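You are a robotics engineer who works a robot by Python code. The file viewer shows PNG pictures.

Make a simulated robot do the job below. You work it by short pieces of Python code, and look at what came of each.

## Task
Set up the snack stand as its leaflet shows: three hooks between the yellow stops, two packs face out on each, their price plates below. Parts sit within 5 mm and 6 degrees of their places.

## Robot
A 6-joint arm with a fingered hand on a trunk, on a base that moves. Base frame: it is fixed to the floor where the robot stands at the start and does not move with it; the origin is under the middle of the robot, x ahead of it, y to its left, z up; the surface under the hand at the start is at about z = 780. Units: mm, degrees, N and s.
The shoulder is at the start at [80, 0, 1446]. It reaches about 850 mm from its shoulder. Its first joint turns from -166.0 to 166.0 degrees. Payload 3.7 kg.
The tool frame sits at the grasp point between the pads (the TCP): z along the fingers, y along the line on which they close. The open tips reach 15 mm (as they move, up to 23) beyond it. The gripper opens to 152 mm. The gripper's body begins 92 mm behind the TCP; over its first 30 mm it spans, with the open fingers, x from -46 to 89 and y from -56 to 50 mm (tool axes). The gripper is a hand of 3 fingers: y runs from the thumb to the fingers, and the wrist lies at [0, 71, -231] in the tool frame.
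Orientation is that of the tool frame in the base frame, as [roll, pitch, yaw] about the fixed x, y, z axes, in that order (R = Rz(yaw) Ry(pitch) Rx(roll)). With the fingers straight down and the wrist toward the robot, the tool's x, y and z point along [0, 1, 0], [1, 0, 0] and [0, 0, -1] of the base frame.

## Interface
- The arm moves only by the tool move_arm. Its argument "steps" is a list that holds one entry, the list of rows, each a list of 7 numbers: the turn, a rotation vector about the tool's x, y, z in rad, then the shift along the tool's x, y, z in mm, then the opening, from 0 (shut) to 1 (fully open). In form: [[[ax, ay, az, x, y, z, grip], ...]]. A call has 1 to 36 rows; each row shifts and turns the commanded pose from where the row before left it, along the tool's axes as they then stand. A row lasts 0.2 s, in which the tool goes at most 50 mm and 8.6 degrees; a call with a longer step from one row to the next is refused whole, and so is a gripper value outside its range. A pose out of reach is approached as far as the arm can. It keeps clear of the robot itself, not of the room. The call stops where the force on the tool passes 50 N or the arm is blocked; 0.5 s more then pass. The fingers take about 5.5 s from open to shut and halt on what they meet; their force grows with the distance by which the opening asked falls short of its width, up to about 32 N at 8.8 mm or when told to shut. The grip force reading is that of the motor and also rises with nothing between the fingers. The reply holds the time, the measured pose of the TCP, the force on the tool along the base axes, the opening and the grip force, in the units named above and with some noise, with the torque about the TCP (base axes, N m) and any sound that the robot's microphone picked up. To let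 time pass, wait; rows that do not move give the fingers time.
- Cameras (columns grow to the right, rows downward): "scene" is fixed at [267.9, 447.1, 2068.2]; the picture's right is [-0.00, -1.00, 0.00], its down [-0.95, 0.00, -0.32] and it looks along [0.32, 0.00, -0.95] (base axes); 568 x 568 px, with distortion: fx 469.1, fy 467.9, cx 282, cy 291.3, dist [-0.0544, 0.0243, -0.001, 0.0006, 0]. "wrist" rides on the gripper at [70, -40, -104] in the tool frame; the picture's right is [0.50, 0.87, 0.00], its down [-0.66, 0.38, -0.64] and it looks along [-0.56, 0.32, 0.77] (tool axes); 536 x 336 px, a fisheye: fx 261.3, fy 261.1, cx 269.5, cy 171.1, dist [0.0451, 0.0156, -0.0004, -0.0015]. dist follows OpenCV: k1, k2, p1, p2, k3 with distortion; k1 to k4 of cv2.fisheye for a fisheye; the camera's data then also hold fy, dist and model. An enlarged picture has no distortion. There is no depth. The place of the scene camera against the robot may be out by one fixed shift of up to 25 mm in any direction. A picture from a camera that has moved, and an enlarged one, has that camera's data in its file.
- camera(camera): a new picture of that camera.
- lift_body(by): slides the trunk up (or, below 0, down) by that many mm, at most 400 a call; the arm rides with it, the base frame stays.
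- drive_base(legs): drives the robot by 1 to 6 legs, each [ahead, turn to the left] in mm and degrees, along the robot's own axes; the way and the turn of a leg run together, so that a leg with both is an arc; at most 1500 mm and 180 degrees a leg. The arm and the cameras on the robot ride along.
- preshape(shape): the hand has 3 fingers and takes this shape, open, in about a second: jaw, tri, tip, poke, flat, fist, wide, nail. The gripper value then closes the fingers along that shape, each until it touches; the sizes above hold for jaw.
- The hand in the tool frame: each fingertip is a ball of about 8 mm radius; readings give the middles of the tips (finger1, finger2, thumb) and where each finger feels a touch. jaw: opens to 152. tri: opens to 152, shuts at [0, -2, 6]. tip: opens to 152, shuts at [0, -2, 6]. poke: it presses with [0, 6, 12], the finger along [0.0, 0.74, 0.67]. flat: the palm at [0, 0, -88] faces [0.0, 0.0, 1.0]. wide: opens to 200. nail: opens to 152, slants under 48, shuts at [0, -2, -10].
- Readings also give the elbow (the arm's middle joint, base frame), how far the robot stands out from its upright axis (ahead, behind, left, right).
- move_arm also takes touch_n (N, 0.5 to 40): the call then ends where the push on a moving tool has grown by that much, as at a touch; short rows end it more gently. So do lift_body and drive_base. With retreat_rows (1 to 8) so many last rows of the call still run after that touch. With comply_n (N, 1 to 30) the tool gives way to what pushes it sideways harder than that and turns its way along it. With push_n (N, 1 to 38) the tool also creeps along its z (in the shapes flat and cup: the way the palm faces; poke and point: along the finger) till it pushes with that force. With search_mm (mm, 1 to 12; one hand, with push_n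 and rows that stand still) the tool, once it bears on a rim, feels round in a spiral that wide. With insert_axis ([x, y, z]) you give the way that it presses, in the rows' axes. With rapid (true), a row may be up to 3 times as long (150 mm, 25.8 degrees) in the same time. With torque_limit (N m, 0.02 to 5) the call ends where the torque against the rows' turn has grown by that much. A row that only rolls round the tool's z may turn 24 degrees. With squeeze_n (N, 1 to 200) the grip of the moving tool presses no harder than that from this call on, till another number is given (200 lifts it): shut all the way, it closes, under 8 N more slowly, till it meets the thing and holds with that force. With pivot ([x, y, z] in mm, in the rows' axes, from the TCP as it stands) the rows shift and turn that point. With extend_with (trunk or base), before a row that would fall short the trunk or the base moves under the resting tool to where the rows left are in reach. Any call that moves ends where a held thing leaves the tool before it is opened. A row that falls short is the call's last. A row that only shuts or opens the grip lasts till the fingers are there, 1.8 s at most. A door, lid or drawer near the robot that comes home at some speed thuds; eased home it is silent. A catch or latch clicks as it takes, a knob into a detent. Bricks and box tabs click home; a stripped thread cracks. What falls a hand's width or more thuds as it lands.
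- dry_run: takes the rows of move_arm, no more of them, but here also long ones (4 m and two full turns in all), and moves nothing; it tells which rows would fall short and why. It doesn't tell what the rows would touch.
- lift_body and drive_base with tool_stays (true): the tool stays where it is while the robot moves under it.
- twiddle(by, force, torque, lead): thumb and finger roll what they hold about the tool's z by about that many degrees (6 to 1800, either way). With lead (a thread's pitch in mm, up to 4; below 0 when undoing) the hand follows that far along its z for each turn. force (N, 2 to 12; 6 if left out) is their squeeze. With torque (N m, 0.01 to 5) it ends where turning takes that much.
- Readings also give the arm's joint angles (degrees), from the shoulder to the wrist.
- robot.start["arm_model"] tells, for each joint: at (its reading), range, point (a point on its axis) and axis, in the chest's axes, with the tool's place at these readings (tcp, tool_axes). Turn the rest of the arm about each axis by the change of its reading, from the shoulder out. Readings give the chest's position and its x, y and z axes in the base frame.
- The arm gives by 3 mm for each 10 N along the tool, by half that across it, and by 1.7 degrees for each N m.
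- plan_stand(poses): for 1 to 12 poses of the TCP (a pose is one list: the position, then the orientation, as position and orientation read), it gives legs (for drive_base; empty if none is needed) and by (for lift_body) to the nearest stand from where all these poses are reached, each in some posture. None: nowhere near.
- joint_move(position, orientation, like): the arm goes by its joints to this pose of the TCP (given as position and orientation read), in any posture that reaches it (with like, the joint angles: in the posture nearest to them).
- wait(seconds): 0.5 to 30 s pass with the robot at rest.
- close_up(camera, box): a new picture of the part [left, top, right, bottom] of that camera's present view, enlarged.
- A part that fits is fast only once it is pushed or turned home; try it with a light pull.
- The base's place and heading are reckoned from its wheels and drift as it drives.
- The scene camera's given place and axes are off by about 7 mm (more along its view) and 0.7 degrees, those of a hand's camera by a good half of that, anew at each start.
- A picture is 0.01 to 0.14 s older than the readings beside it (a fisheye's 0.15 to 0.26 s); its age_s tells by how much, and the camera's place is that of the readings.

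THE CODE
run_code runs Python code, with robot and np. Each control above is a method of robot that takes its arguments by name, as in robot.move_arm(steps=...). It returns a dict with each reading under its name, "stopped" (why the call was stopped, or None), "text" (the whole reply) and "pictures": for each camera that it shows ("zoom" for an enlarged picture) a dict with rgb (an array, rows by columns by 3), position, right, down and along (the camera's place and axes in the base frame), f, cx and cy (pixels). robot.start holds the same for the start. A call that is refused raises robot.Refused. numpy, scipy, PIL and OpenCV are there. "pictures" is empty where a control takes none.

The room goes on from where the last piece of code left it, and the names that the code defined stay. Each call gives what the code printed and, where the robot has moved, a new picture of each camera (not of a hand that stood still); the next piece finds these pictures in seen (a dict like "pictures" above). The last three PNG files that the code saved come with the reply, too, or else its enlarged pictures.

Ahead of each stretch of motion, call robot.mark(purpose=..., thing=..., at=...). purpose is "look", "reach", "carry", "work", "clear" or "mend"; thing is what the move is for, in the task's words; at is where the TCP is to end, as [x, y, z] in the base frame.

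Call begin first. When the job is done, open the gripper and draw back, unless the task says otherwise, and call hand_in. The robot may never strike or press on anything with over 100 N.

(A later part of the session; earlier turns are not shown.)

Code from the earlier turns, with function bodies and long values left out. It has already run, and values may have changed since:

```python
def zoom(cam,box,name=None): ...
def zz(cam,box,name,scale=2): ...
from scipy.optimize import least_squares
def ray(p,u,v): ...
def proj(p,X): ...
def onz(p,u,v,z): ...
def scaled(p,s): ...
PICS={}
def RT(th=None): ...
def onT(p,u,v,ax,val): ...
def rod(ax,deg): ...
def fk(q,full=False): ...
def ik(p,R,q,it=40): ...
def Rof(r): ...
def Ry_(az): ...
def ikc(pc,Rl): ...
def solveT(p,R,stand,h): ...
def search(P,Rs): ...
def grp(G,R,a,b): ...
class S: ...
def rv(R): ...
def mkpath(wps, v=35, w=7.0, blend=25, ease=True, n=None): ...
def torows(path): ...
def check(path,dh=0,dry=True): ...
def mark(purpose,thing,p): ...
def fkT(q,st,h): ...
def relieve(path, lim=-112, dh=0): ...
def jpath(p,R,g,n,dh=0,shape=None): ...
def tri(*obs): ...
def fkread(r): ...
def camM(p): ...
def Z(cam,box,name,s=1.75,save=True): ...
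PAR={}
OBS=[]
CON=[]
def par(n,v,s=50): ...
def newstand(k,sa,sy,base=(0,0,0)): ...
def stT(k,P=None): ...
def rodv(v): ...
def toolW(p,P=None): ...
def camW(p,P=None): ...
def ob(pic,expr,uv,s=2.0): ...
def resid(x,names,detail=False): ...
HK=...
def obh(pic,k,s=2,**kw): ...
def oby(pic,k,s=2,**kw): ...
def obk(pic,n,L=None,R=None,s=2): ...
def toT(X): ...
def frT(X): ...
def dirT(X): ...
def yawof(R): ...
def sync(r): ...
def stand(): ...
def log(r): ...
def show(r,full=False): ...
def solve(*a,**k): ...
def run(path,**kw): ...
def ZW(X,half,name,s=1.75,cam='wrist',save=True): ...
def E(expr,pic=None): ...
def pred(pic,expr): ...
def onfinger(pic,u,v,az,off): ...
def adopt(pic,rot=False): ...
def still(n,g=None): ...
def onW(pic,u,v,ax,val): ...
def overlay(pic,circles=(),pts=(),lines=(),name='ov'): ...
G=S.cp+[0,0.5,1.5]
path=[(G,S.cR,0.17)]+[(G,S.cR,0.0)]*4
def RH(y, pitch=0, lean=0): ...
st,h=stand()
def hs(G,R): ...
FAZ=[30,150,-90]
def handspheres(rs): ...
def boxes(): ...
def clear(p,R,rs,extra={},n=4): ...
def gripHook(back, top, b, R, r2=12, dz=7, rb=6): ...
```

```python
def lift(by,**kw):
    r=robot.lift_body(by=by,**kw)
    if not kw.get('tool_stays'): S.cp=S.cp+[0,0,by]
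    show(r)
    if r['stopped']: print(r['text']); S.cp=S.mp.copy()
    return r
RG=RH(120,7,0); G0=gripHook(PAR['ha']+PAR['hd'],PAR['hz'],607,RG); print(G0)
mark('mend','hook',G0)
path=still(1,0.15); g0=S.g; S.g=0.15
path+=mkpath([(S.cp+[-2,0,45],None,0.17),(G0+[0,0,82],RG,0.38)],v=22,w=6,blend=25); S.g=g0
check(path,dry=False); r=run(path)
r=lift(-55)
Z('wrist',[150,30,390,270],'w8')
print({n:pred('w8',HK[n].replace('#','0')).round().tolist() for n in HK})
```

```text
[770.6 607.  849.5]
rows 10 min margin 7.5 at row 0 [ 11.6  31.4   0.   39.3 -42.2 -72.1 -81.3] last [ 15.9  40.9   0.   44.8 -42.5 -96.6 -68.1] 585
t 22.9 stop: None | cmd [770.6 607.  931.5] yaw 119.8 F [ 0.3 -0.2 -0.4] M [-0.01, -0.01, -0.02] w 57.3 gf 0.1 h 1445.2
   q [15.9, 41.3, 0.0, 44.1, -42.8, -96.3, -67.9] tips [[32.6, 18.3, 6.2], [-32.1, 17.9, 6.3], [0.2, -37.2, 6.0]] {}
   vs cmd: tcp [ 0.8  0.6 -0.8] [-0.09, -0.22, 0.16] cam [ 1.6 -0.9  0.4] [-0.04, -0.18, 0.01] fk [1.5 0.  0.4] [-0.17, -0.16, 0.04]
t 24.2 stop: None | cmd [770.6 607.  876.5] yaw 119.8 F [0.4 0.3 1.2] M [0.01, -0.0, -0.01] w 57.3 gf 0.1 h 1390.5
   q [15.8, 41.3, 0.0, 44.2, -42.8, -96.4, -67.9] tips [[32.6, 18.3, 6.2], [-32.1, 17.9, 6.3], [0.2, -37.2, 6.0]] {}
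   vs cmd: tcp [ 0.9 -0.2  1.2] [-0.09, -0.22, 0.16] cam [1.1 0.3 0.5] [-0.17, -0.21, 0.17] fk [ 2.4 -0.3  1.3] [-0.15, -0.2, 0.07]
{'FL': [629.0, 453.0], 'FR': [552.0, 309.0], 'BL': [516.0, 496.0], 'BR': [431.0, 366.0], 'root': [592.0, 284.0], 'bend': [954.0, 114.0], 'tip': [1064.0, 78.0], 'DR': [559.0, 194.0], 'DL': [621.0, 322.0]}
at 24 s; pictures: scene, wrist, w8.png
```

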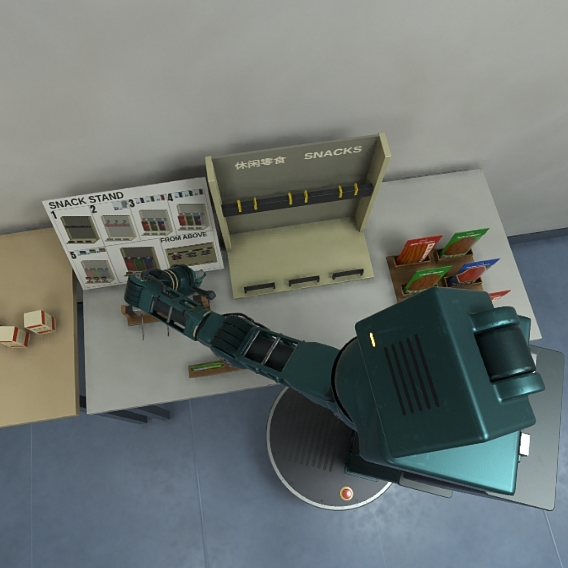

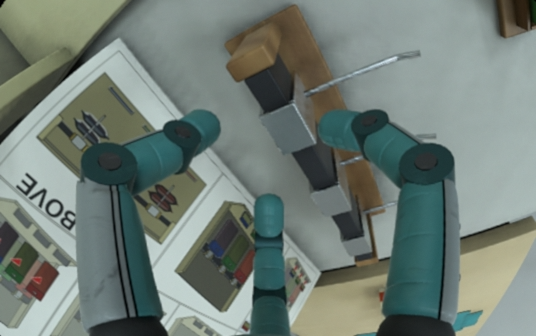

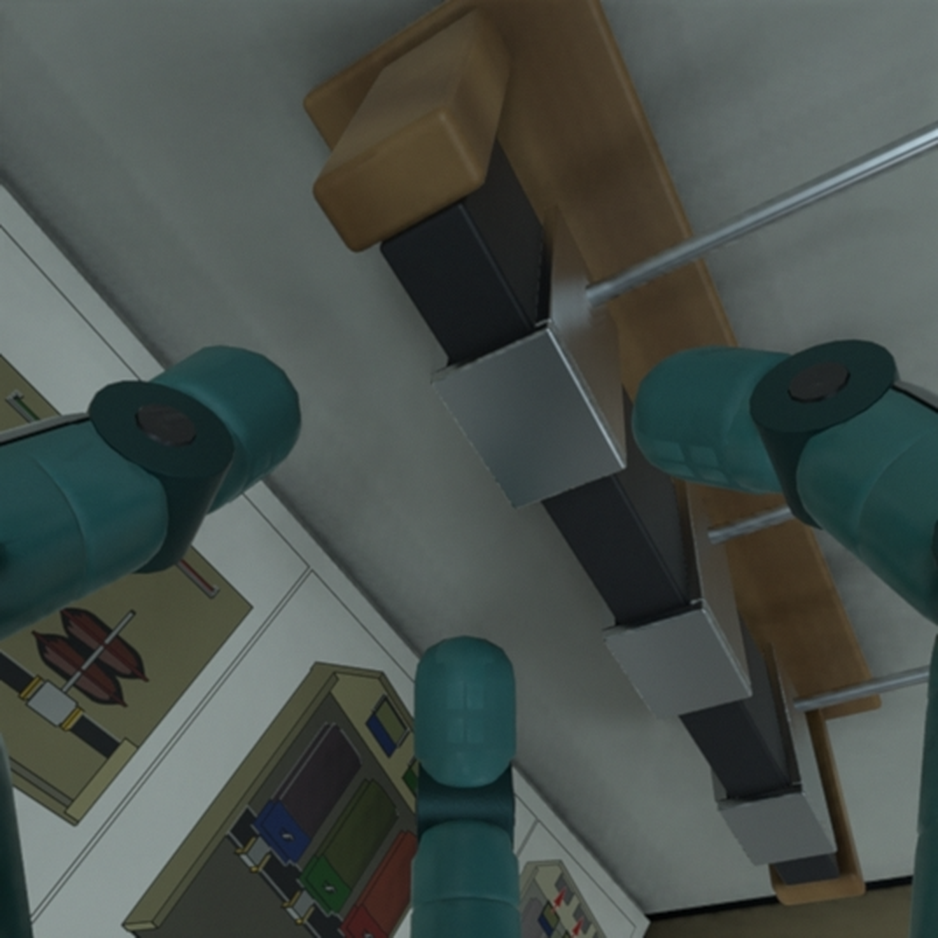

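```python
par('hb3',607)
obh('w8',3,BR=(431,381),FR=(549,326),FL=(626,467),BL=(515,508),root=(590,297))
obh('w8',1,BR=(603,637),FR=(703,607),FL=(752,696),BL=(657,720),root=(711,537))
obh('w8',2,BR=(716,807),FR=(802,793),FL=(838,851),BL=(755,866),root=(796,707)); ob('w8','(ca,cL,cz)',(881,707),3)
solve(('wc','h','n9','sc','st1'))
adopt('w8')
G0=gripHook(PAR['ha']+PAR['hd'],PAR['hz'],PAR['hb3'],RG,r2=12.5,dz=7.5); print(G0)
path=mkpath([(G0,None,None)],v=12); check(path,dry=False); r=run(path)
Z('wrist',[170,60,410,300],'w9')
print({n:pred('w9',HK[n].replace('#','3')).round().tolist() for n in HK})
```

```text
chi2 140.2 n 398
sc0=-9.6(4.2), sc1=3.1(3.2), sc2=7.4(5.3), sc3=0.00, sc4=-0.47, sc5=-0.1(0.3), wc0=1.6(0.8), wc1=-2.7(0.7), wc2=0.7(1.2), wc3=-0.50, wc4=0.53, wc5=-0.19, st1a=0.00, st1b=-0.00, st1y=-0.91, ha=750.2(1.2), hz=851.8(1.3), hw=14.84, hd=21.67, hr=36.1(0.3), hl=63.6(0.4), ht=77.4(0.4), hu=5.0(0.3), hh=46.2(0.5), hb0=604.5(1.0), hb1=674.2(1.1), hb2=743.8(1.3), hb3=606.2(1.0), n9_0=-0.7(0.7), n9_1=-0.1(0.7), n9_2=-0.3(0.7), n9_3=-0.03, n9_4=0.05, n9_5=-0.10
  bad w4 (ha,hb1-hw,hz) [-3.   5.1]
   adopt [0.4 0.  0.1] [-0.2, -0.16, 0.07]
[770.9 606.2 849.5]
rows 4 min margin 4.3 at row 3 [ 15.7  43.7   0.   33.  -42.2 -90.  -61.9] last [ 15.7  43.7   0.   33.  -42.2 -90.  -61.9] 599
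t 25.2 stop: None | cmd [770.9 606.2 849.5] yaw 119.7 F [-0.4 -0.3  0.1] M [0.02, 0.02, 0.01] w 57.3 gf 0.0 h 1390.5
   q [15.8, 44.4, 0.0, 31.6, -42.4, -89.4, -61.6] tips [[32.6, 18.3, 6.2], [-32.1, 17.9, 6.3], [0.2, -37.2, 6.0]] {}
   vs cmd: tcp [1.2 0.4 0.6] [-0.09, -0.22, 0.16] cam [1.5 0.9 0.2] [-0.02, -0.1, 0.2] fk [1.7 0.3 0.1] [-0.17, -0.06, 0.16]
{'FL': [552.0, 441.0], 'FR': [464.0, 291.0], 'BL': [424.0, 482.0], 'BR': [325.0, 348.0], 'root': [508.0, 236.0], 'bend': [926.0, 57.0], 'tip': [1058.0, 21.0], 'DR': [471.0, 135.0], 'DL': [540.0, 270.0]}
at 25 s; pictures: scene, wrist, w9.png
```

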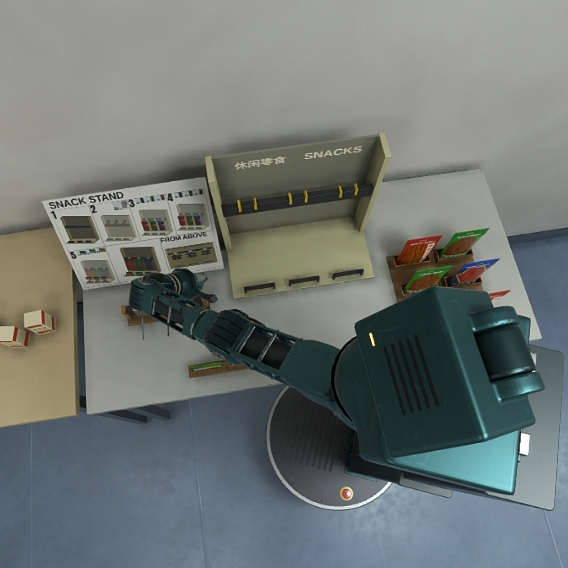

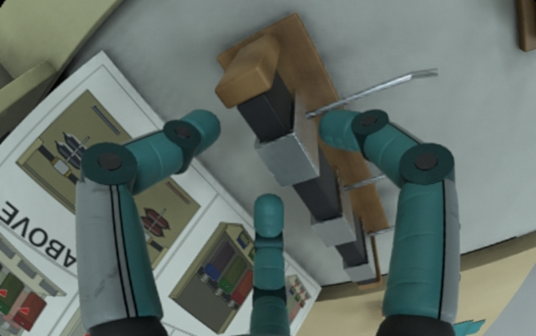

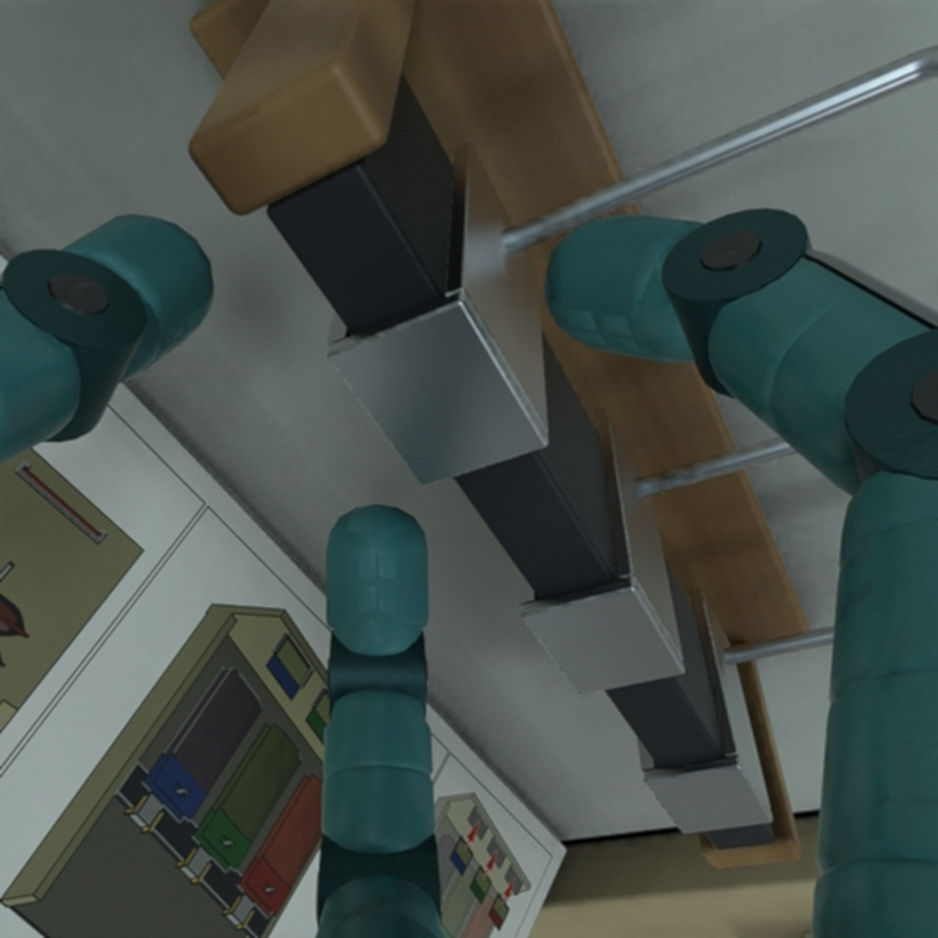

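```python
obh('w9',3,BR=(327,357),FR=(463,298),FL=(548,445),BL=(422,486),root=(505,243),bend=(920,65),DR=(471,145))
obh('w9',1,BR=(521,613),FR=(635,582),FL=(684,672),BL=(579,694),root=(638,488))
obh('w9',2,BR=(642,779),FR=(736,763),FL=(772,821),BL=(683,834),root=(726,657))
r=run(still(5,0.0),squeeze_n=12)
Z('wrist',[190,40,450,300],'w10')
```

```text
t 28.8 stop: None | cmd [770.9 606.2 849.5] yaw 119.7 F [ 2.7  1.9 -0.2] M [0.03, 0.06, -0.05] w 16.3 gf 12.1 h 1390.6
   q [16.0, 44.6, 0.0, 31.2, -42.4, -89.1, -61.4] tips [[24.9, 15.7, 5.6], [-7.6, 3.9, 6.0], [0.4, -9.1, 4.2]] {'mean force': [1.2, 0.58, 0.08], 'touch': [[21.1, 12.3, 7.3], [-1.4, 5.8, 4.1], [4.4, -5.8, 3.1]]}
   vs cmd: tcp [ 3.4  0.3 -0.7] [-0.05, -0.08, 0.17] cam [3.1 0.9 0.2] [0.05, -0.13, 0.05] fk [ 3.2 -0.3 -0.2] [-0.06, -0.11, 0.01]
at 29 s; pictures: scene, wrist, w10.png
```

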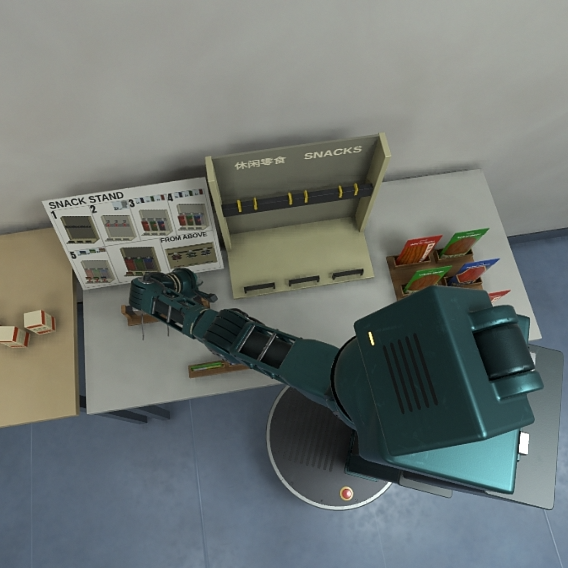

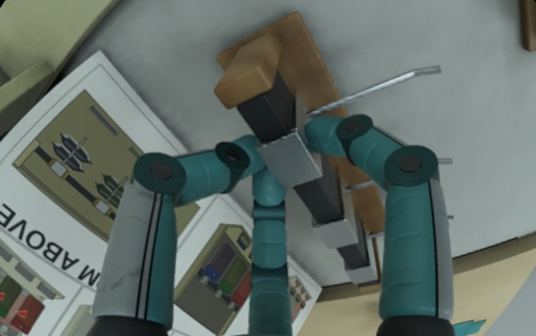

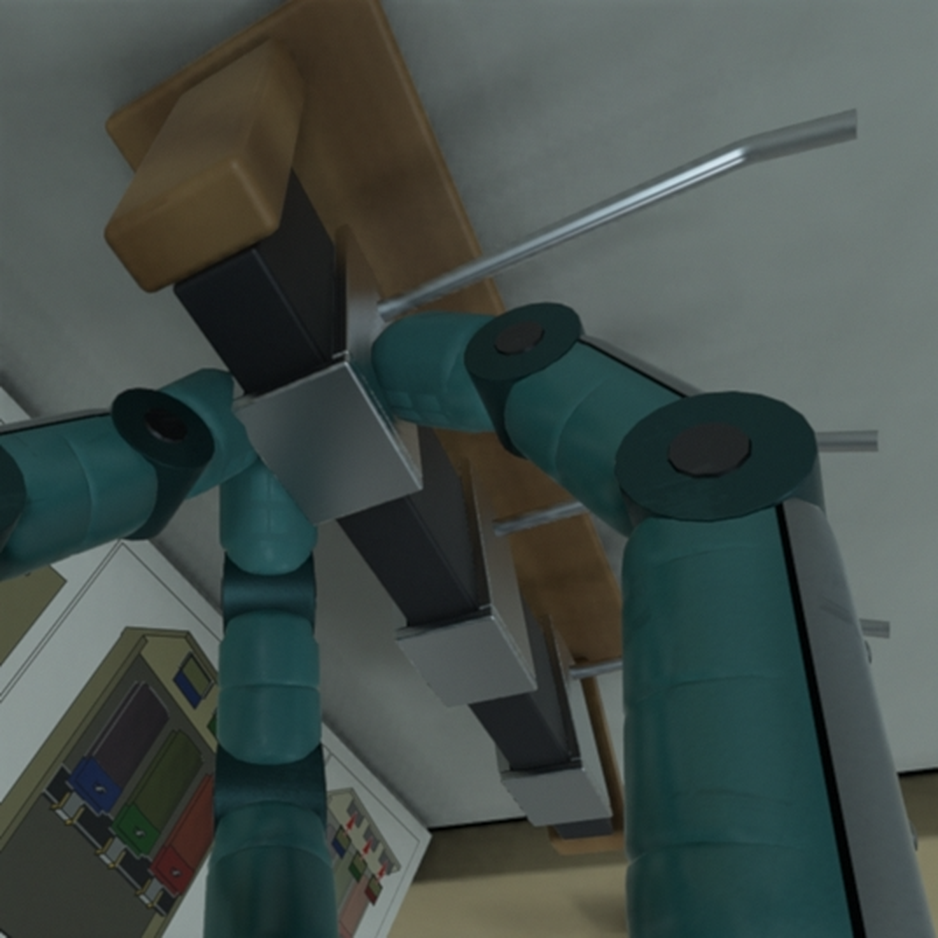

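```python
RP=RH(120,7.5,0)
P0_=gripHook(PAR['ra']+PAR['rd']+3.8,PAR['rz']+3,PAR['sb']-PAR['yp'],RP,r2=9,dz=7.5)
mark('carry','hook',P0_)
path=mkpath([(S.cp+[2,0,6],None,None),(S.cp+[2,0,28],None,None),(S.cp+[-3,0,55],None,None)],v=12,blend=6); r=run(path)
Z('wrist',[190,40,450,300],'w11')
```

```text
t 30.6 stop: None | cmd [767.9 606.2 904.5] yaw 119.7 F [ 0.3  0.4 -0.5] M [0.03, -0.02, -0.02] w 17.3 gf 12.2 h 1390.8
   q [15.6, 39.5, 0.0, 53.6, -43.6, -102.1, -73.0] tips [[25.9, 14.8, 6.5], [-6.5, 3.0, 5.6], [-0.6, -8.0, 3.3]] {'touch': [[20.9, 11.8, 5.6], [-1.0, 3.7, 5.1], None]}
   vs cmd: tcp [ 2.1  0.3 -0.6] [-0.14, -0.13, 0.16] cam [0.8 1.3 0.1] [-0.15, -0.21, 0.08] fk [ 1.9 -0.3  0.3] [-0.15, -0.18, 0.05]
at 31 s; pictures: scene, wrist, w11.png
```

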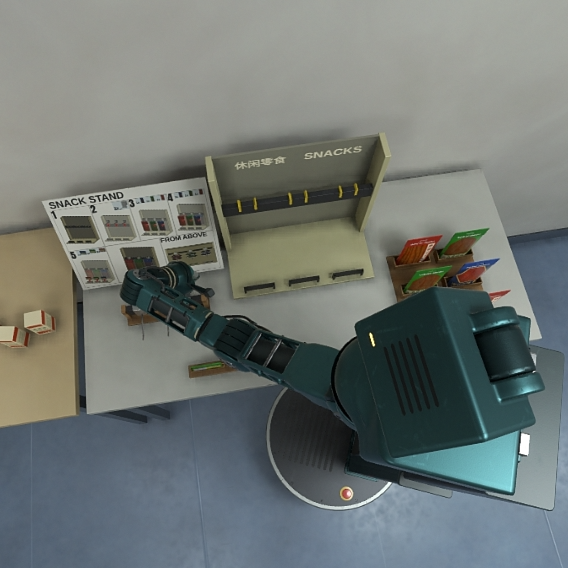

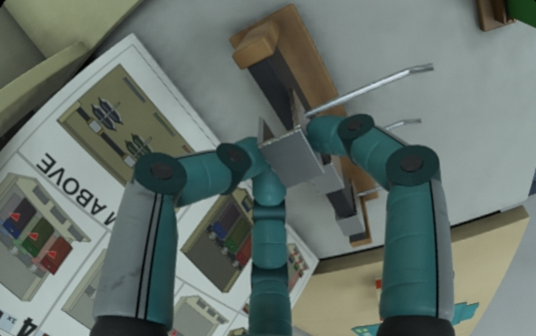

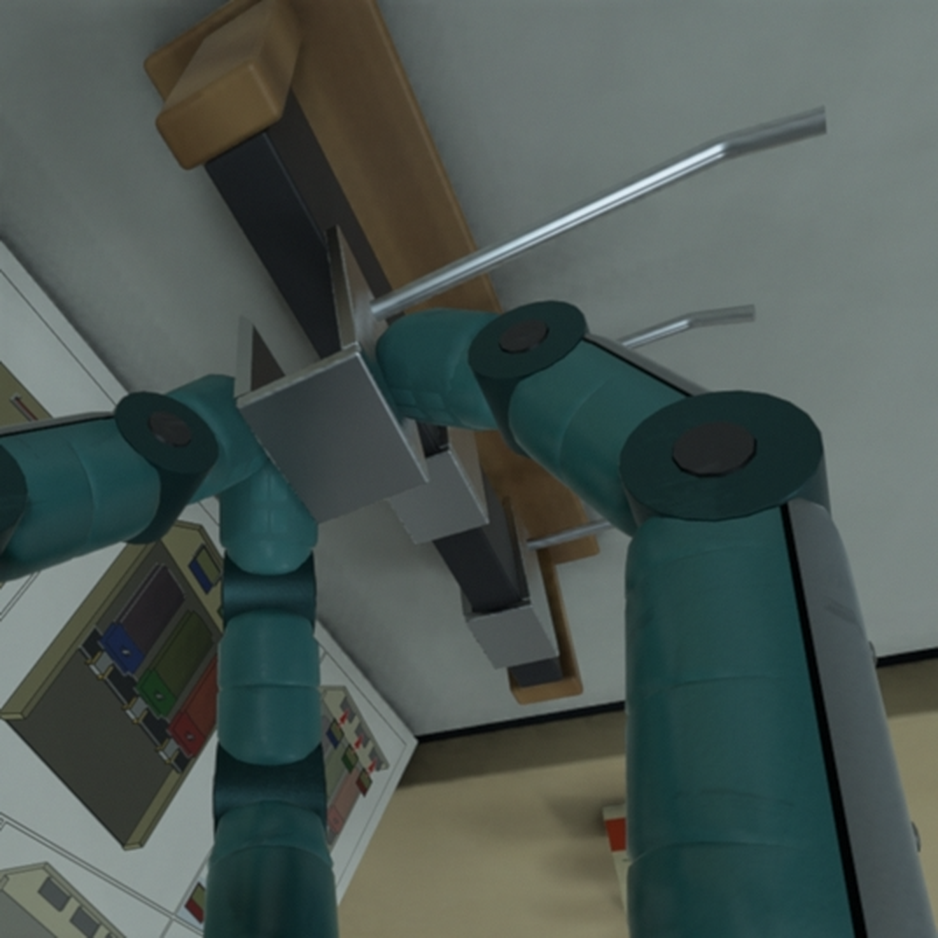

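```python
def hookpts():
    g=PAR; return dict(FL=(0,g['hw'],0),FR=(0,-g['hw'],0),BL=(g['hd'],g['hw'],0),BR=(g['hd'],-g['hw'],0),root=(0,0,-g['hr']),bend=(-g['hl'],0,-g['hr']),tip=(-g['ht'],0,g['hu']-g['hr']),DR=(0,-g['hw'],-g['hh']),DL=(0,g['hw'],-g['hh']))
def pnp(pic,M,x0=None,**kw):
    c=camW(PICS[pic]); tp,tR=toolW(PICS[pic]); X=np.array([M[k] for k in kw],float); U=np.array(list(kw.values()),float)
    f=lambda x:(proj(c,x[:3]+X@rodv(x[3:]).T)-U).ravel()
    res=least_squares(f,np.r_[tp+[-20,0,0],0,0,0] if x0 is None else x0); sd=np.sqrt(np.diag(np.linalg.inv(res.jac.T@res.jac)))*1.5
    print(pic,'pos',res.x[:3],'rel',res.x[:3]-tp,'rot(roll,pitch,yaw)',res.x[3:],'sd',sd,'res',np.abs(res.fun).max().round(1))
    return res.x[:3],rodv(res.x[3:])
pnp('w10',hookpts(),BR=(232,411),FR=(348,361),FL=(422,489),BL=(315,526),root=(381,312),bend=(745,154),tip=(857,124),DR=(350,227))
hp,hR=pnp('w11',hookpts(),BR=(237,405),FR=(359,351),FL=(429,481),BL=(318,524),root=(373,310),bend=(722,147),tip=(825,120),DR=(338,226))
o,d=ray(camW(PICS['w11']),243,319); o=hR.T@(o-hp); d=hR.T@d; print('lip bottom',o+d*(-PAR['hw']-o[1])/d[1])
Z('wrist',[245,85,325,165],'w11b',1.3)
```

```text
w10 pos [750.9 606.8 853.1] rel [-23.2  -0.2   3.4] rot(roll,pitch,yaw) [-0.2 -0.5  0.2] sd [0.2 0.3 0.4 0.4 0.3 0.3] res 3.6
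w11 pos [743.8 606.5 907.5] rel [-25.   -1.    2.9] rot(roll,pitch,yaw) [-0.9 -5.7 -1.3] sd [0.2 0.3 0.4 0.4 0.3 0.3] res 3.2
lip bottom [ 21.1 -14.8 -27.1]
at 31 s; pictures: w11b.png
```

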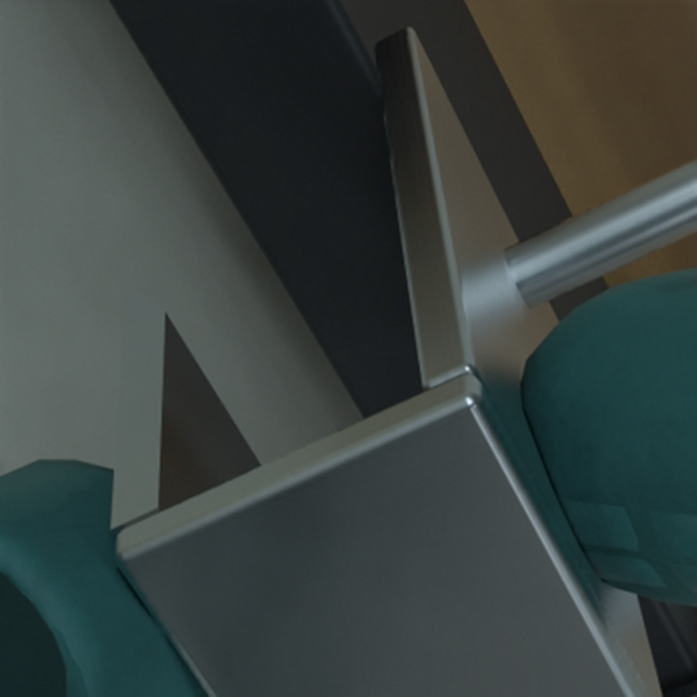

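```python
adopt('w11'); rel=hp-S.cp
H0=E('(ra-3-18,sb-yp,rz+35)')-rel; print(H0,clear(H0,S.cR,(30,8,8)))
path=mkpath([((785,500,990),None,None),((850,H0[1]+25,H0[2]),None,None),(H0,None,None)],v=40,blend=70); check(path)
print(min(clear(p,R,(30,8,8))[0][1] for p,R,g in path))
r=run(path)
Z('wrist',[190,40,450,300],'w12'); Z('scene',[285,130,405,250],'s12',1.3)
```

```text
adopt [0.8 1.3 0.1] [-0.15, -0.21, 0.08]
[ 917.7  147.5 1070.5] [('stop-11', (13.7, 'f150.2')), ('stop-1-1', (14.7, 'f-90.2')), ('postR', (17.0, 'f-90.0')), ('panel', (17.1, 'body'))]
rows 16 min margin 1.4 at row 4 [  28.8   28.     0.    94.4  -49.  -113.6 -104.4] last [  74.4   40.8    0.    88.7  -29.7  -94.9 -137.7] 484
every row is in reach
fingertips at the last pose, as now bent (base frame): [[857.0, 289.0, 1062.0], [889.0, 300.0, 1067.0], [891.0, 288.0, 1069.0]]
(12.3, 'f150.2')
t 34.2 stop: None | cmd [ 917.7  147.5 1070.5] yaw 119.7 F [-1.2 -0.4 -1.8] M [0.01, -0.03, -0.04] w 17.3 gf 9.0 h 1390.8
   q [74.3, 41.2, 0.0, 88.4, -29.9, -94.9, -137.8] tips [[25.9, 14.8, 6.5], [-6.5, 3.0, 5.6], [-0.6, -8.0, 3.3]] {'touch': [[21.4, 12.1, 6.0], [-1.0, 4.0, 5.2], None]}
   vs cmd: tcp [2.3 1.2 1.4] [-0.1, 0.01, 0.17] cam [1.4 1.8 2.3] [-0.03, -0.02, 0.1] fk [ 1.3 -0.2  1.9] [-0.15, 0.04, 0.06]
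at 34 s; pictures: scene, wrist, w12.png, s12.png
```

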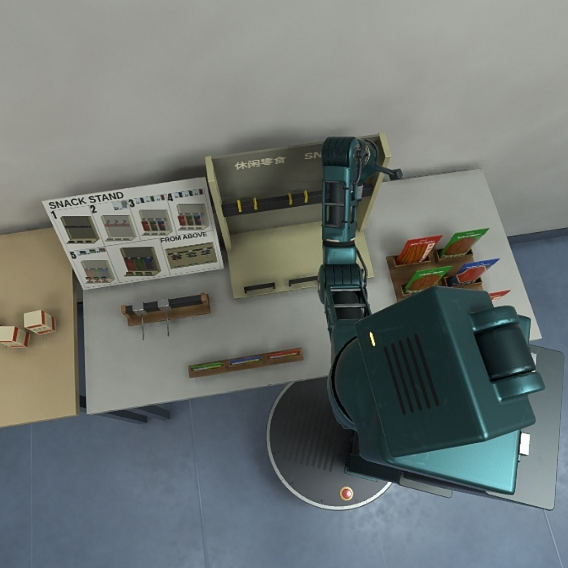

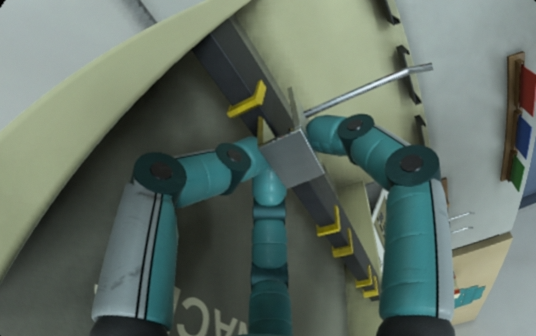

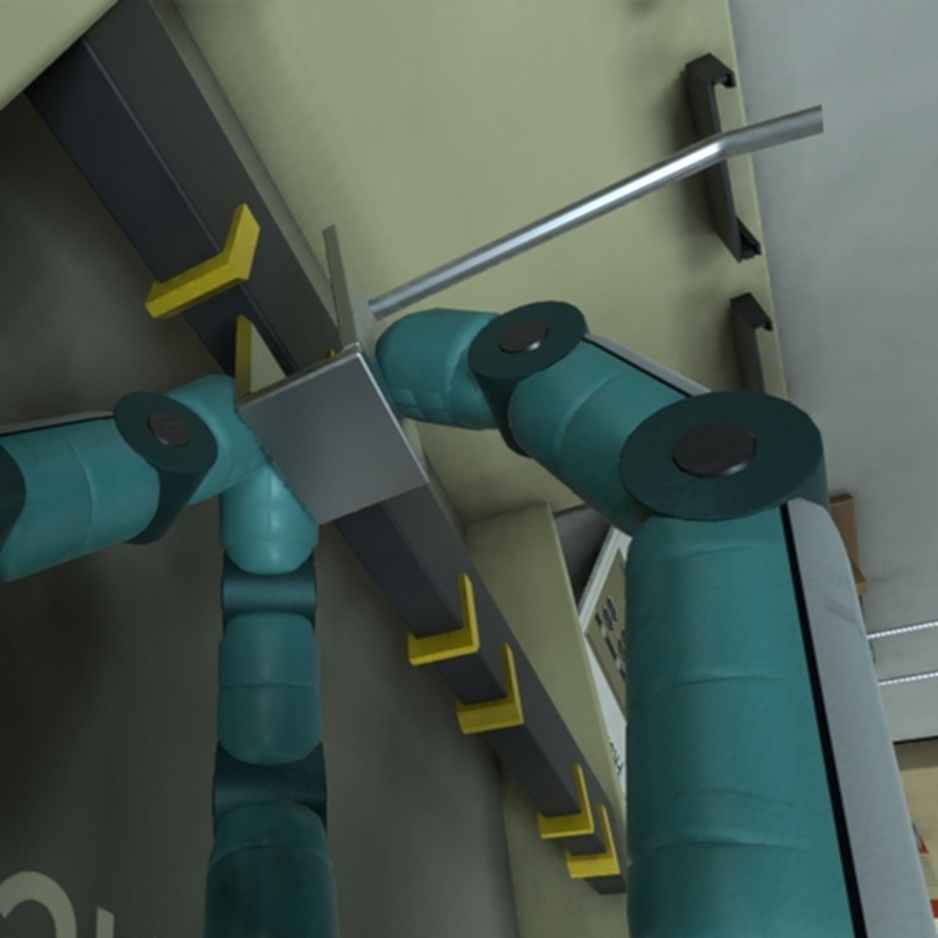

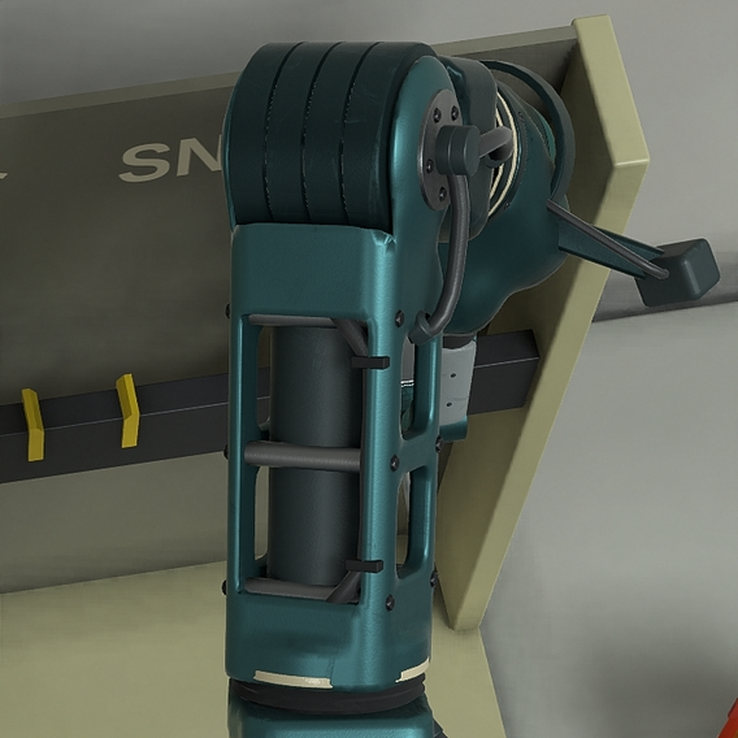

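```python
S.nl=0
def obl(pic,expr,uv,t0,s=2):
    S.nl+=1; n='nl%d'%S.nl; par(n,t0,200); ob(pic,expr.replace('$',n),uv,s)
oby('w12',0,RO=(245,203),RI=(260,226)); oby('w12',1,RO=(465,572),LI=(507,643)); oby('w12',2,RO=(579,764),LI=(603,804))
obl('w12','(ra,$,rz)',(85,38),100); obl('w12','(ra,$,rz)',(221,248),125); obl('w12','(ra,$,rz)',(462,625),250)
obl('w12','(ra+rd,$,rz)',(28,90),100); obl('w12','(ra+rd,$,rz)',(333,523),190); obl('w12','(ra,$,rz-rh)',(164,0),90);obl('w12','(ra,$,rz-rh)',(320,289),150)
ob('w12','(sa,sb+sw-sp,sz)',(548,503),3); ob('w12','(sback,sb+sw-sp,sz)',(466,523),3)
ob('w12','(oa+od,sb-yp+ow,oz)',(739,263)); ob('w12','(oa,sb-yp+ow,oz)',(761,252)); ob('w12','(oa,sb-yp-ow,sz)',(707,52)); ob('w12','(oa,sb-ow,sz)',(749,292))
solve(('wc','s','r','y','o','tz','n14'))
hp,hR=pnp('w12',hookpts(),BR=(237,405),FR=(359,351),FL=(429,481),BL=(318,524),root=(371,311),bend=(720,148),tip=(822,120),DR=(335,226))
print('target',E('(ra-3,sb-yp,rz+3)'))
```

```text
chi2 70593.3 n 470
sc0=-9.2(3.9), sc1=0.5(2.6), sc2=-1.0(3.0), sc3=-0.16, sc4=-0.33, sc5=0.44, wc0=1.3(0.7), wc1=-2.4(0.6), wc2=0.8(1.1), wc3=0.06, wc4=0.34, wc5=-0.82, st0a=4.3(2.9), st0b=15.1(2.1), st0y=-0.60, st1a=-0.00, st1b=-0.00, st1y=-1.63, sa=909.2(1.2), sb=279.7(1.0), sw=206.1(0.6), sp=14.1(0.4), sz=798.8(2.0), stop=1179.7(2.0), sback=965.4(1.3), ra=916.4(1.1), rd=14.1(0.4), rz=1037.8(2.0), rh=40.8(0.8), yp=127.9(0.3), yi=17.14, yo=23.28, yz=1012.3(1.7), sf=762.7(1.0), ya=-0.1(0.6), oa=771.6(0.9), ow=43.72, oz=833.4(2.0), od=7.9(0.3), tz=786.1(2.0)
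  bad sA (ra-ya,sb+(0)*yp+yo,yz) [-5.9  0.8]
  bad sA (ra-ya,sb+(0)*yp+yi,yz) [-5.3  0.2]
  bad sB (ra-ya,sb+(-1)*yp+yo,yz) [-8.   1.8]
  bad sB (ra-ya,sb+(-1)*yp+yi,yz) [-8.1  1.7]
  bad sB (ra-ya,sb+(-1)*yp-yi,yz) [-6.2  1.8]
  bad sB (ra-ya,sb+(-1)*yp-yo,yz) [-5.4  1.8]
  bad hold2 (oa+od,sb+(-1)*yp-ow,oz) [5.2 0.3]
  bad w12 (ra-ya,sb+(-1)*yp-yo,yz) [19.4 30.5]
  bad w12 (ra-ya,sb+(-1)*yp-yi,yz) [17.8 30.5]
  bad w12 (ra-ya,sb+(0)*yp-yo,yz) [-0.   5.2]
  bad w12 (ra,nl6,rz-rh) [-5.5  2. ]
  bad w12 (sa,sb+sw-sp,sz) [15.9 18. ]
  bad w12 (sback,sb+sw-sp,sz) [16.9 19.2]
  bad w12 (oa+od,sb-yp+ow,oz) [  -8.2 -246.2]
  bad w12 (oa,sb-yp+ow,oz) [  -6.1 -247. ]
  bad w12 (oa,sb-yp-ow,sz) [ -24.5 -334.2]
  bad w12 (oa,sb-ow,sz) [  -9.6 -208.6]
w12 pos [ 891.3  143.4 1075.5] rel [-25.1  -1.7   3.5] rot(roll,pitch,yaw) [-1.8 -7.  -1.5] sd [0.2 0.3 0.4 0.4 0.3 0.3] res 3.0
target [ 913.4  151.8 1040.8]
at 34 s; pictures: none, as the robot has not moved
```

```python
del OBS[-4:]
ob('w12','(oa+od,sb+ow,oz)',(739,263)); ob('w12','(oa,sb+ow,oz)',(761,252)); ob('w12','(oa,sb-ow,sz)',(707,52)); ob('w12','(oa,sb+yp-ow,sz)',(749,292))
solve(('wc','s','r','y','o','tz','n13'))
hp,hR=pnp('w12',hookpts(),BR=(237,405),FR=(359,351),FL=(429,481),BL=(318,524),root=(371,311),bend=(720,148),tip=(822,120),DR=(335,226))
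print('target',E('(ra-3,sb-yp,rz+3)'))
```

```text
chi2 206.9 n 470
sc0=-12.0(3.8), sc1=4.0(2.5), sc2=12.9(2.6), sc3=0.03, sc4=-0.44, sc5=0.06, wc0=1.7(0.7), wc1=-3.3(0.6), wc2=0.1(1.1), wc3=-0.51, wc4=0.58, wc5=-0.47, st0a=-3.5(2.8), st0b=7.6(2.0), st0y=-0.20, st1a=0.00, st1b=-0.00, st1y=-1.22, sa=911.1(1.2), sb=274.7(0.9), sw=209.3(0.6), sp=14.8(0.4), sz=791.5(2.0), stop=1180.4(1.9), sback=968.5(1.3), ra=914.8(1.1), rd=14.0(0.4), rz=1041.9(1.9), rh=40.9(0.8), yp=129.8(0.3), yi=16.97, yo=22.93, yz=1020.8(1.5), sf=763.0(1.0), ya=1.7(0.6), oa=773.0(0.9), ow=44.59, oz=822.9(2.0), od=8.9(0.3), tz=782.2(2.0), n13_0=-0.5(0.9), n13_1=0.1(0.9), n13_2=-0.4(0.9), n13_3=-0.03, n13_4=0.04, n13_5=0.05
  bad w12 (ra,nl6,rz-rh) [-9.9  2.6]
w12 pos [ 892.   147.2 1075.7] rel [-25.1  -1.4   3.4] rot(roll,pitch,yaw) [-0.9 -6.  -1.5] sd [0.2 0.3 0.4 0.4 0.3 0.3] res 2.8
target [ 911.8  144.8 1044.9]
at 34 s; pictures: none, as the robot has not moved
```

```python
for c,s in [('hb1-hb0-70',.15),('hb2-hb1-70',.15),('yp-130',.1),('sw-210',.3),('rh-40',.3),('pb2-pb0-210',.5),('rd-14',.2)]: CON.append((compile(c,'c','eval'),s))
solve(('wc','sb','sa','r','h','p','k'))
hp,hR=pnp('w12',hookpts(),BR=(237,405),FR=(359,351),FL=(429,481),BL=(318,524),root=(371,311),bend=(720,148),tip=(822,120),DR=(335,226))
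adopt('w12'); w=rv(hR); dR=rodv([-w[0],0,-w[2]]); rel=dR@(hp-S.cp)
T1=E('(ra-3-1.0,sb-yp,rz+34)')-rel; print(T1-S.cp,clear(T1,dR@S.cR,(30,8,8)))
path=mkpath([(T1-[9,0,0],dR@S.cR,None),(T1,None,None)],v=7,blend=4); r=run(path,touch_n=5)
Z('wrist',[190,40,450,300],'w13')
```

```text
chi2 213.3 n 470
wc0=1.7(0.7), wc1=-3.4(0.6), wc2=0.1(1.1), wc3=-0.50, wc4=0.56, wc5=-0.47, ha=751.8(0.7), hz=851.7(1.2), hw=14.91, hd=21.74, hr=36.31, hl=64.04, ht=77.82, hu=5.0(0.3), hh=46.4(0.5), hb0=604.9(0.9), hb1=674.9(0.9), hb2=744.9(0.9), sa=911.6(1.0), sb=274.4(0.9), sback=969.2(1.1), ra=915.1(0.9), rd=14.03, rz=1041.4(1.8), rh=40.09, pa=571.0(0.8), pt=2.69, pz=840.3(1.4), pw=40.90, pb0=369.3(0.9), pb1=474.3(0.9), pb2=579.4(0.9), kz=957.4(1.4), kw=47.98, kaFL=612.4(0.9), kbFL=-49.4(1.2), kaFR=612.5(1.0), kbFR=-181.0(1.4), kaML=702.3(0.9), kbML=-49.2(1.2), kaMR=702.3(1.0), kbMR=-180.6(1.4), kaBL=792.1(0.9), kbBL=-48.9(1.2), kaBR=792.2(1.0), kbBR=-180.2(1.4), hb3=606.9(0.9)
  bad w12 (ra,nl6,rz-rh) [-11.    2.7]
w12 pos [ 892.2  146.8 1075.6] rel [-25.1  -1.3   3.4] rot(roll,pitch,yaw) [-0.9 -6.  -1.5] sd [0.2 0.3 0.4 0.4 0.3 0.3] res 2.8
   adopt [1.  1.5 1.7] [-0.06, 0.0, 0.13]
[18.8 -1.6 -0.2] [('panel', (1.1, 'body')), ('postR', (12.0, 'camarm')), ('stop-11', (13.9, 'f30.2')), ('rail', (15.5, 'f30.2'))]
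t 35.7 stop: None | cmd [ 936.2  146.5 1072.1] yaw 120.9 F [-2.3  0.8 -0.7] M [-0.05, -0.12, 0.02] w 17.2 gf 11.7 h 1390.8
   q [75.0, 43.3, 0.0, 83.5, -27.8, -91.8, -137.3] tips [[25.9, 14.8, 6.5], [-6.5, 3.0, 5.6], [0.1, -9.1, 2.8]] {'touch': [[20.9, 11.5, 6.2], [-0.9, 3.9, 5.4], [1.4, -4.1, 4.3]]}
   vs cmd: tcp [-1.4 -2.1 -0.3] [-0.17, -0.43, -0.1] cam [-4.1 -2.1 -0. ] [-0.09, -0.38, -0.05] fk [-2.5 -2.8 -1.6] [-0.11, -0.3, -0.05]
at 36 s; pictures: scene, wrist, w13.png
```

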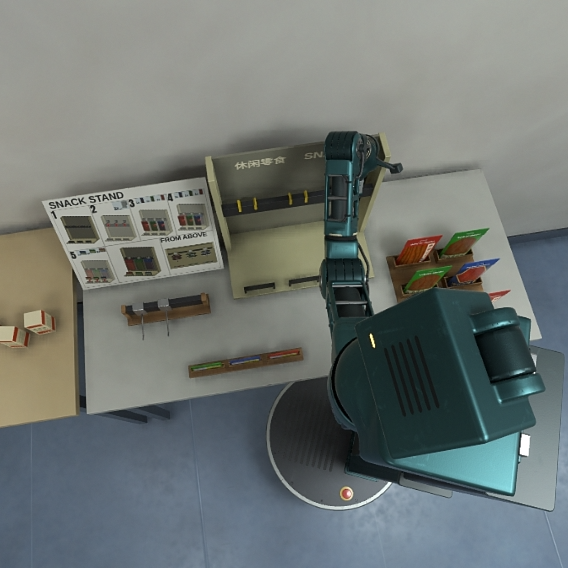

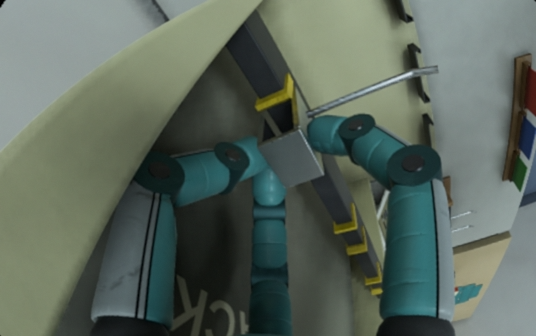

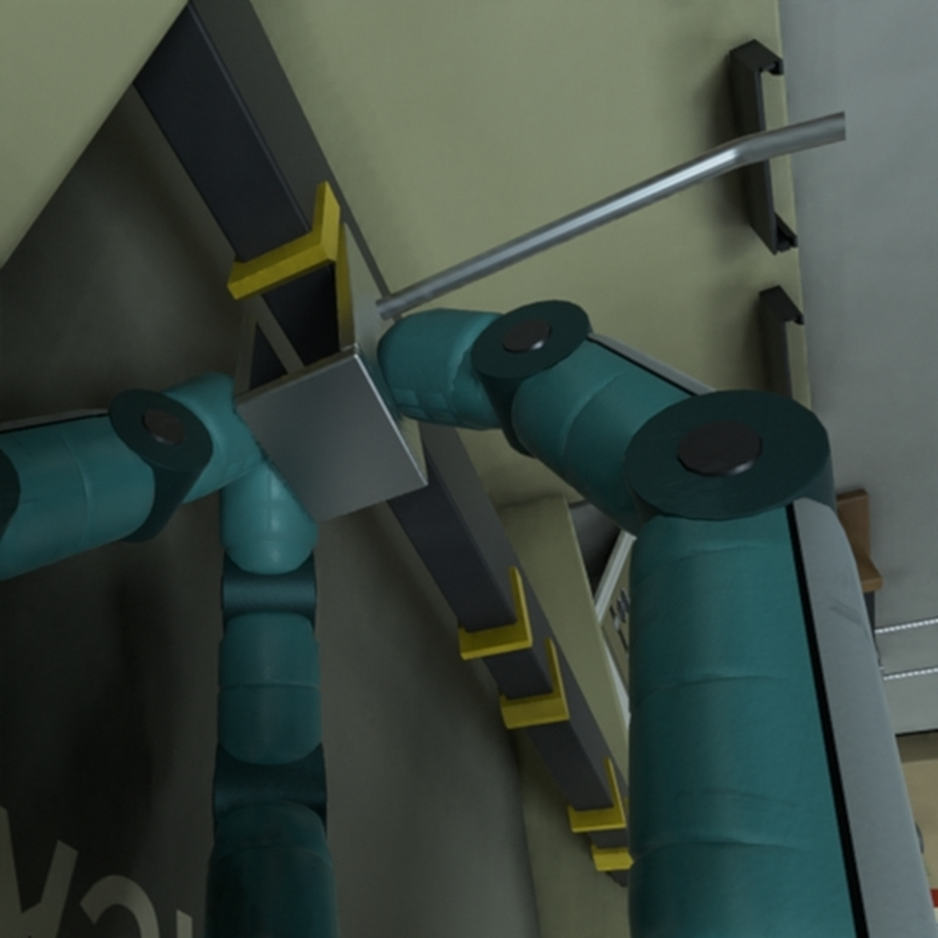

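```python
oby('w13',0,RO=(326,180),RI=(341,205)); oby('w13',1,RO=(516,566),LI=(553,639)); oby('w13',2,RO=(611,759))
obl('w13','(ra,$,rz)',(189,0),100); obl('w13','(ra,$,rz)',(311,226),125); obl('w13','(ra+rd,$,rz)',(134,83),100); obl('w13','(ra+rd,$,rz)',(237,258),125); obl('w13','(ra+rd,$,rz)',(388,500),190)
ob('w13','(sa,sb+sw-sp,sz)',(566,495),3); ob('w13','(oa+od,sb+ow,oz)',(775,254)); ob('w13','(oa,sb+ow,oz)',(798,246)); ob('w13','(oa,sb-ow,sz)',(754,39)); ob('w13','(oa,sb+yp-ow,sz)',(779,285))
solve(('wc','sb','sa','r'))
hp,hR=pnp('w13',hookpts(),BR=(233,403),FR=(358,353),FL=(429,484),BL=(316,523),root=(379,309),bend=(736,154),tip=(845,126),DR=(347,224))
print('target',E('(ra-3,sb-yp,rz+3)'),'plate bottom inner',hp+hR@[3,0,-46],'lip bottom',hp+hR@[21.5,0,-27],'rail',PAR['ra'],PAR['ra']+14); print(toolW(PICS['w13'])[0],S.cp)
```

```text
chi2 227.9 n 500
wc0=1.8(0.7), wc1=-3.2(0.6), wc2=0.1(1.1), wc3=-0.48, wc4=0.55, wc5=-0.40, sa=910.9(0.9), sb=274.3(0.8), sback=968.5(1.0), ra=914.7(0.8), rd=14.12, rz=1041.9(1.6), rh=40.10
  bad w12 (ra,nl6,rz-rh) [-11.    2.7]
w13 pos [ 908.4  142.8 1074.7] rel [-24.8  -1.9   3.5] rot(roll,pitch,yaw) [ 0.6 -3.8 -0.4] sd [0.2 0.3 0.4 0.4 0.3 0.3] res 1.5
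target [ 911.7  144.3 1044.9] plate bottom inner [ 914.4  143.3 1029. ] lip bottom [ 931.6  142.9 1049.2] rail 914.6672181112351 928.6672181112351
[ 933.2  144.7 1071.2] [ 936.4  146.7 1072.1]
at 36 s; pictures: none, as the robot has not moved
```

```python
path=mkpath([(S.cp+[0.8,1.3,-6],None,None),(S.cp+[1.6,1.4,-31],None,None)],v=5,blend=3); r=run(path,touch_n=6)
Z('wrist',[190,40,450,300],'w14')
```

```text
t 37.8 stop: None | cmd [ 938.   148.1 1041.1] yaw 121.0 F [-3.3 -0.   2.7] M [-0.01, -0.22, 0.02] w 17.5 gf 12.3 h 1390.6
   q [74.9, 41.1, 0.0, 81.4, -27.9, -87.6, -134.9] tips [[25.9, 14.8, 6.5], [-6.5, 3.0, 5.6], [0.6, -8.9, 3.5]] {'touch': [[20.3, 11.7, 5.5], [-0.1, 3.5, 5.4], [1.4, -4.0, 3.3]]}
   vs cmd: tcp [-2.7 -3.5  2.7] [-0.13, -0.88, -0.13] cam [-2.1 -3.1  2.1] [-0.07, -0.87, -0.16] fk [-2.9 -2.8  2.8] [-0.18, -0.87, -0.14]
at 38 s; pictures: scene, wrist, w14.png
```

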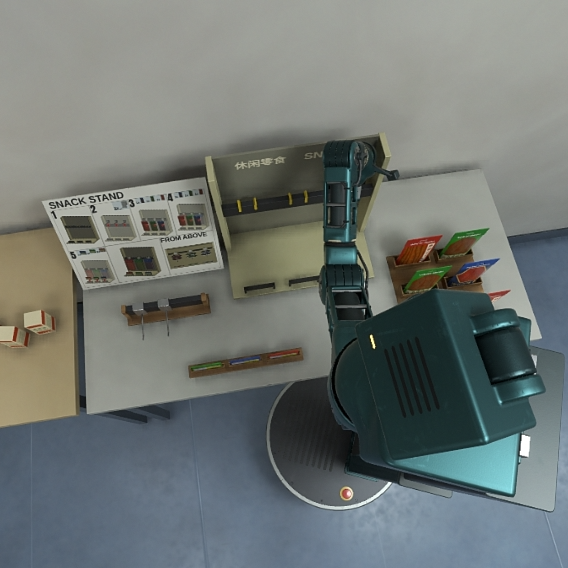

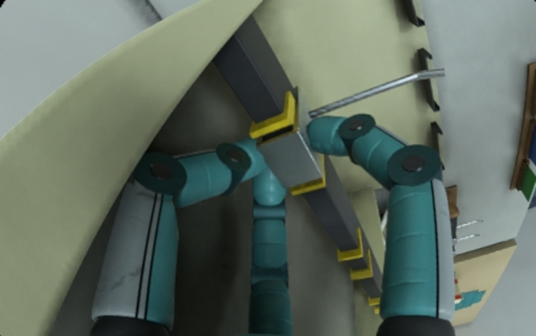

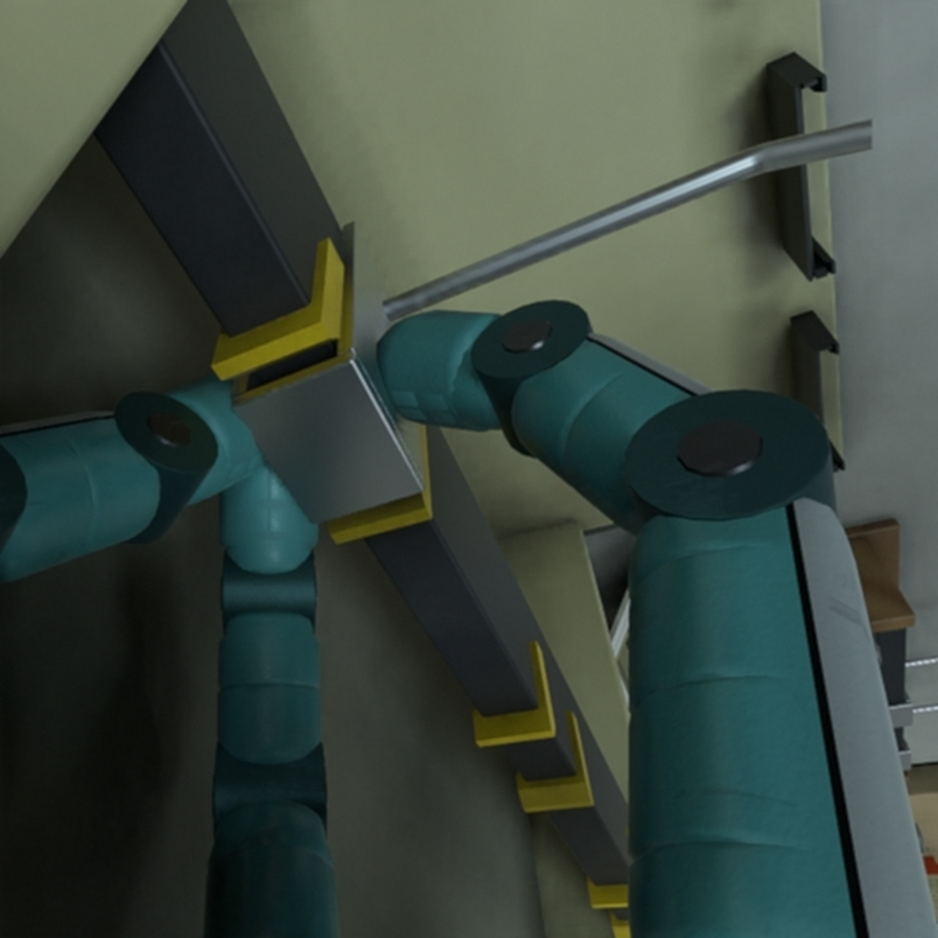

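```python
oby('w14',0,RO=(329,237),RI=(345,264)); oby('w14',1,RO=(536,641),LI=(573,711))
obl('w14','(ra,$,rz)',(160,42),100); obl('w14','(ra,$,rz)',(309,301),125); obl('w14','(ra+rd,$,rz)',(94,133),100); obl('w14','(ra+rd,$,rz)',(227,334),125); obl('w14','(ra+rd,$,rz)',(364,538),190)
ob('w14','(sa,sb+sw-sp,sz)',(580,520),3); ob('w14','(oa+od,sb+ow,oz)',(811,280)); ob('w14','(oa,sb+ow,oz)',(835,272)); ob('w14','(oa,sb-ow,sz)',(793,53)); ob('w14','(oa,sb+yp-ow,sz)',(812,310))
solve(('wc','sb','sa','r'))
hp,hR=pnp('w14',hookpts(),BR=(233,411),FR=(354,361),FL=(425,492),BL=(314,526),root=(387,310),bend=(758,161),tip=(872,135),DR=(354,222))
print('target',E('(ra-3,sb-yp,rz+3)')); print(toolW(PICS['w14'])[0],S.cp)
```

```text
chi2 237.0 n 528
wc0=1.9(0.7), wc1=-3.2(0.6), wc2=0.1(1.1), wc3=-0.46, wc4=0.54, wc5=-0.40, sa=910.9(0.9), sb=274.3(0.8), sback=968.6(1.0), ra=915.0(0.8), rd=14.14, rz=1041.6(1.5), rh=40.11
  bad w12 (ra,nl6,rz-rh) [-11.2   2.7]
w14 pos [ 911.1  144.  1048.4] rel [-24.2  -1.4   4.7] rot(roll,pitch,yaw) [-0.2 -1.  -0.3] sd [0.2 0.3 0.4 0.4 0.3 0.3] res 2.4
target [ 912.   144.2 1044.6]
[ 935.2  145.4 1043.8] [ 938.   148.  1041.1]
at 38 s; pictures: none, as the robot has not moved
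```

```python
R2=rod([0,-1,0],1.3)@S.cR; G=S.cp+[-0.7,0,-4.5]
path=mkpath([(G,R2,None)],n=3,ease=False)+[(G,R2,0.0)]*2; r=run(path,touch_n=8)
Z('wrist',[190,40,450,300],'w15')
```

```text
t 39.3 stop: None | cmd [ 937.3  148.  1036.6] yaw 120.9 F [0.6 0.1 3.6] M [0.01, 0.13, 0.01] w 17.4 gf 11.7 h 1391.9
   q [74.9, 40.3, 0.0, 81.8, -27.9, -86.8, -134.4] tips [[25.9, 14.8, 6.5], [-6.5, 3.0, 5.6], [0.6, -8.9, 3.5]] {'mean force': [-0.58, -0.17, 3.72], 'touch': [[21.2, 12.2, 6.4], [-0.6, 4.3, 4.6], [2.1, -4.3, 3.0]]}
   vs cmd: tcp [-1.4 -3.3  2.3] [-0.28, 0.1, -0.27] cam [-3.3 -3.7  2.3] [-0.14, -0.1, -0.13] fk [-1.3 -2.9  3.8] [-0.2, -0.08, -0.18]
at 39 s; pictures: scene, wrist, w15.png
```

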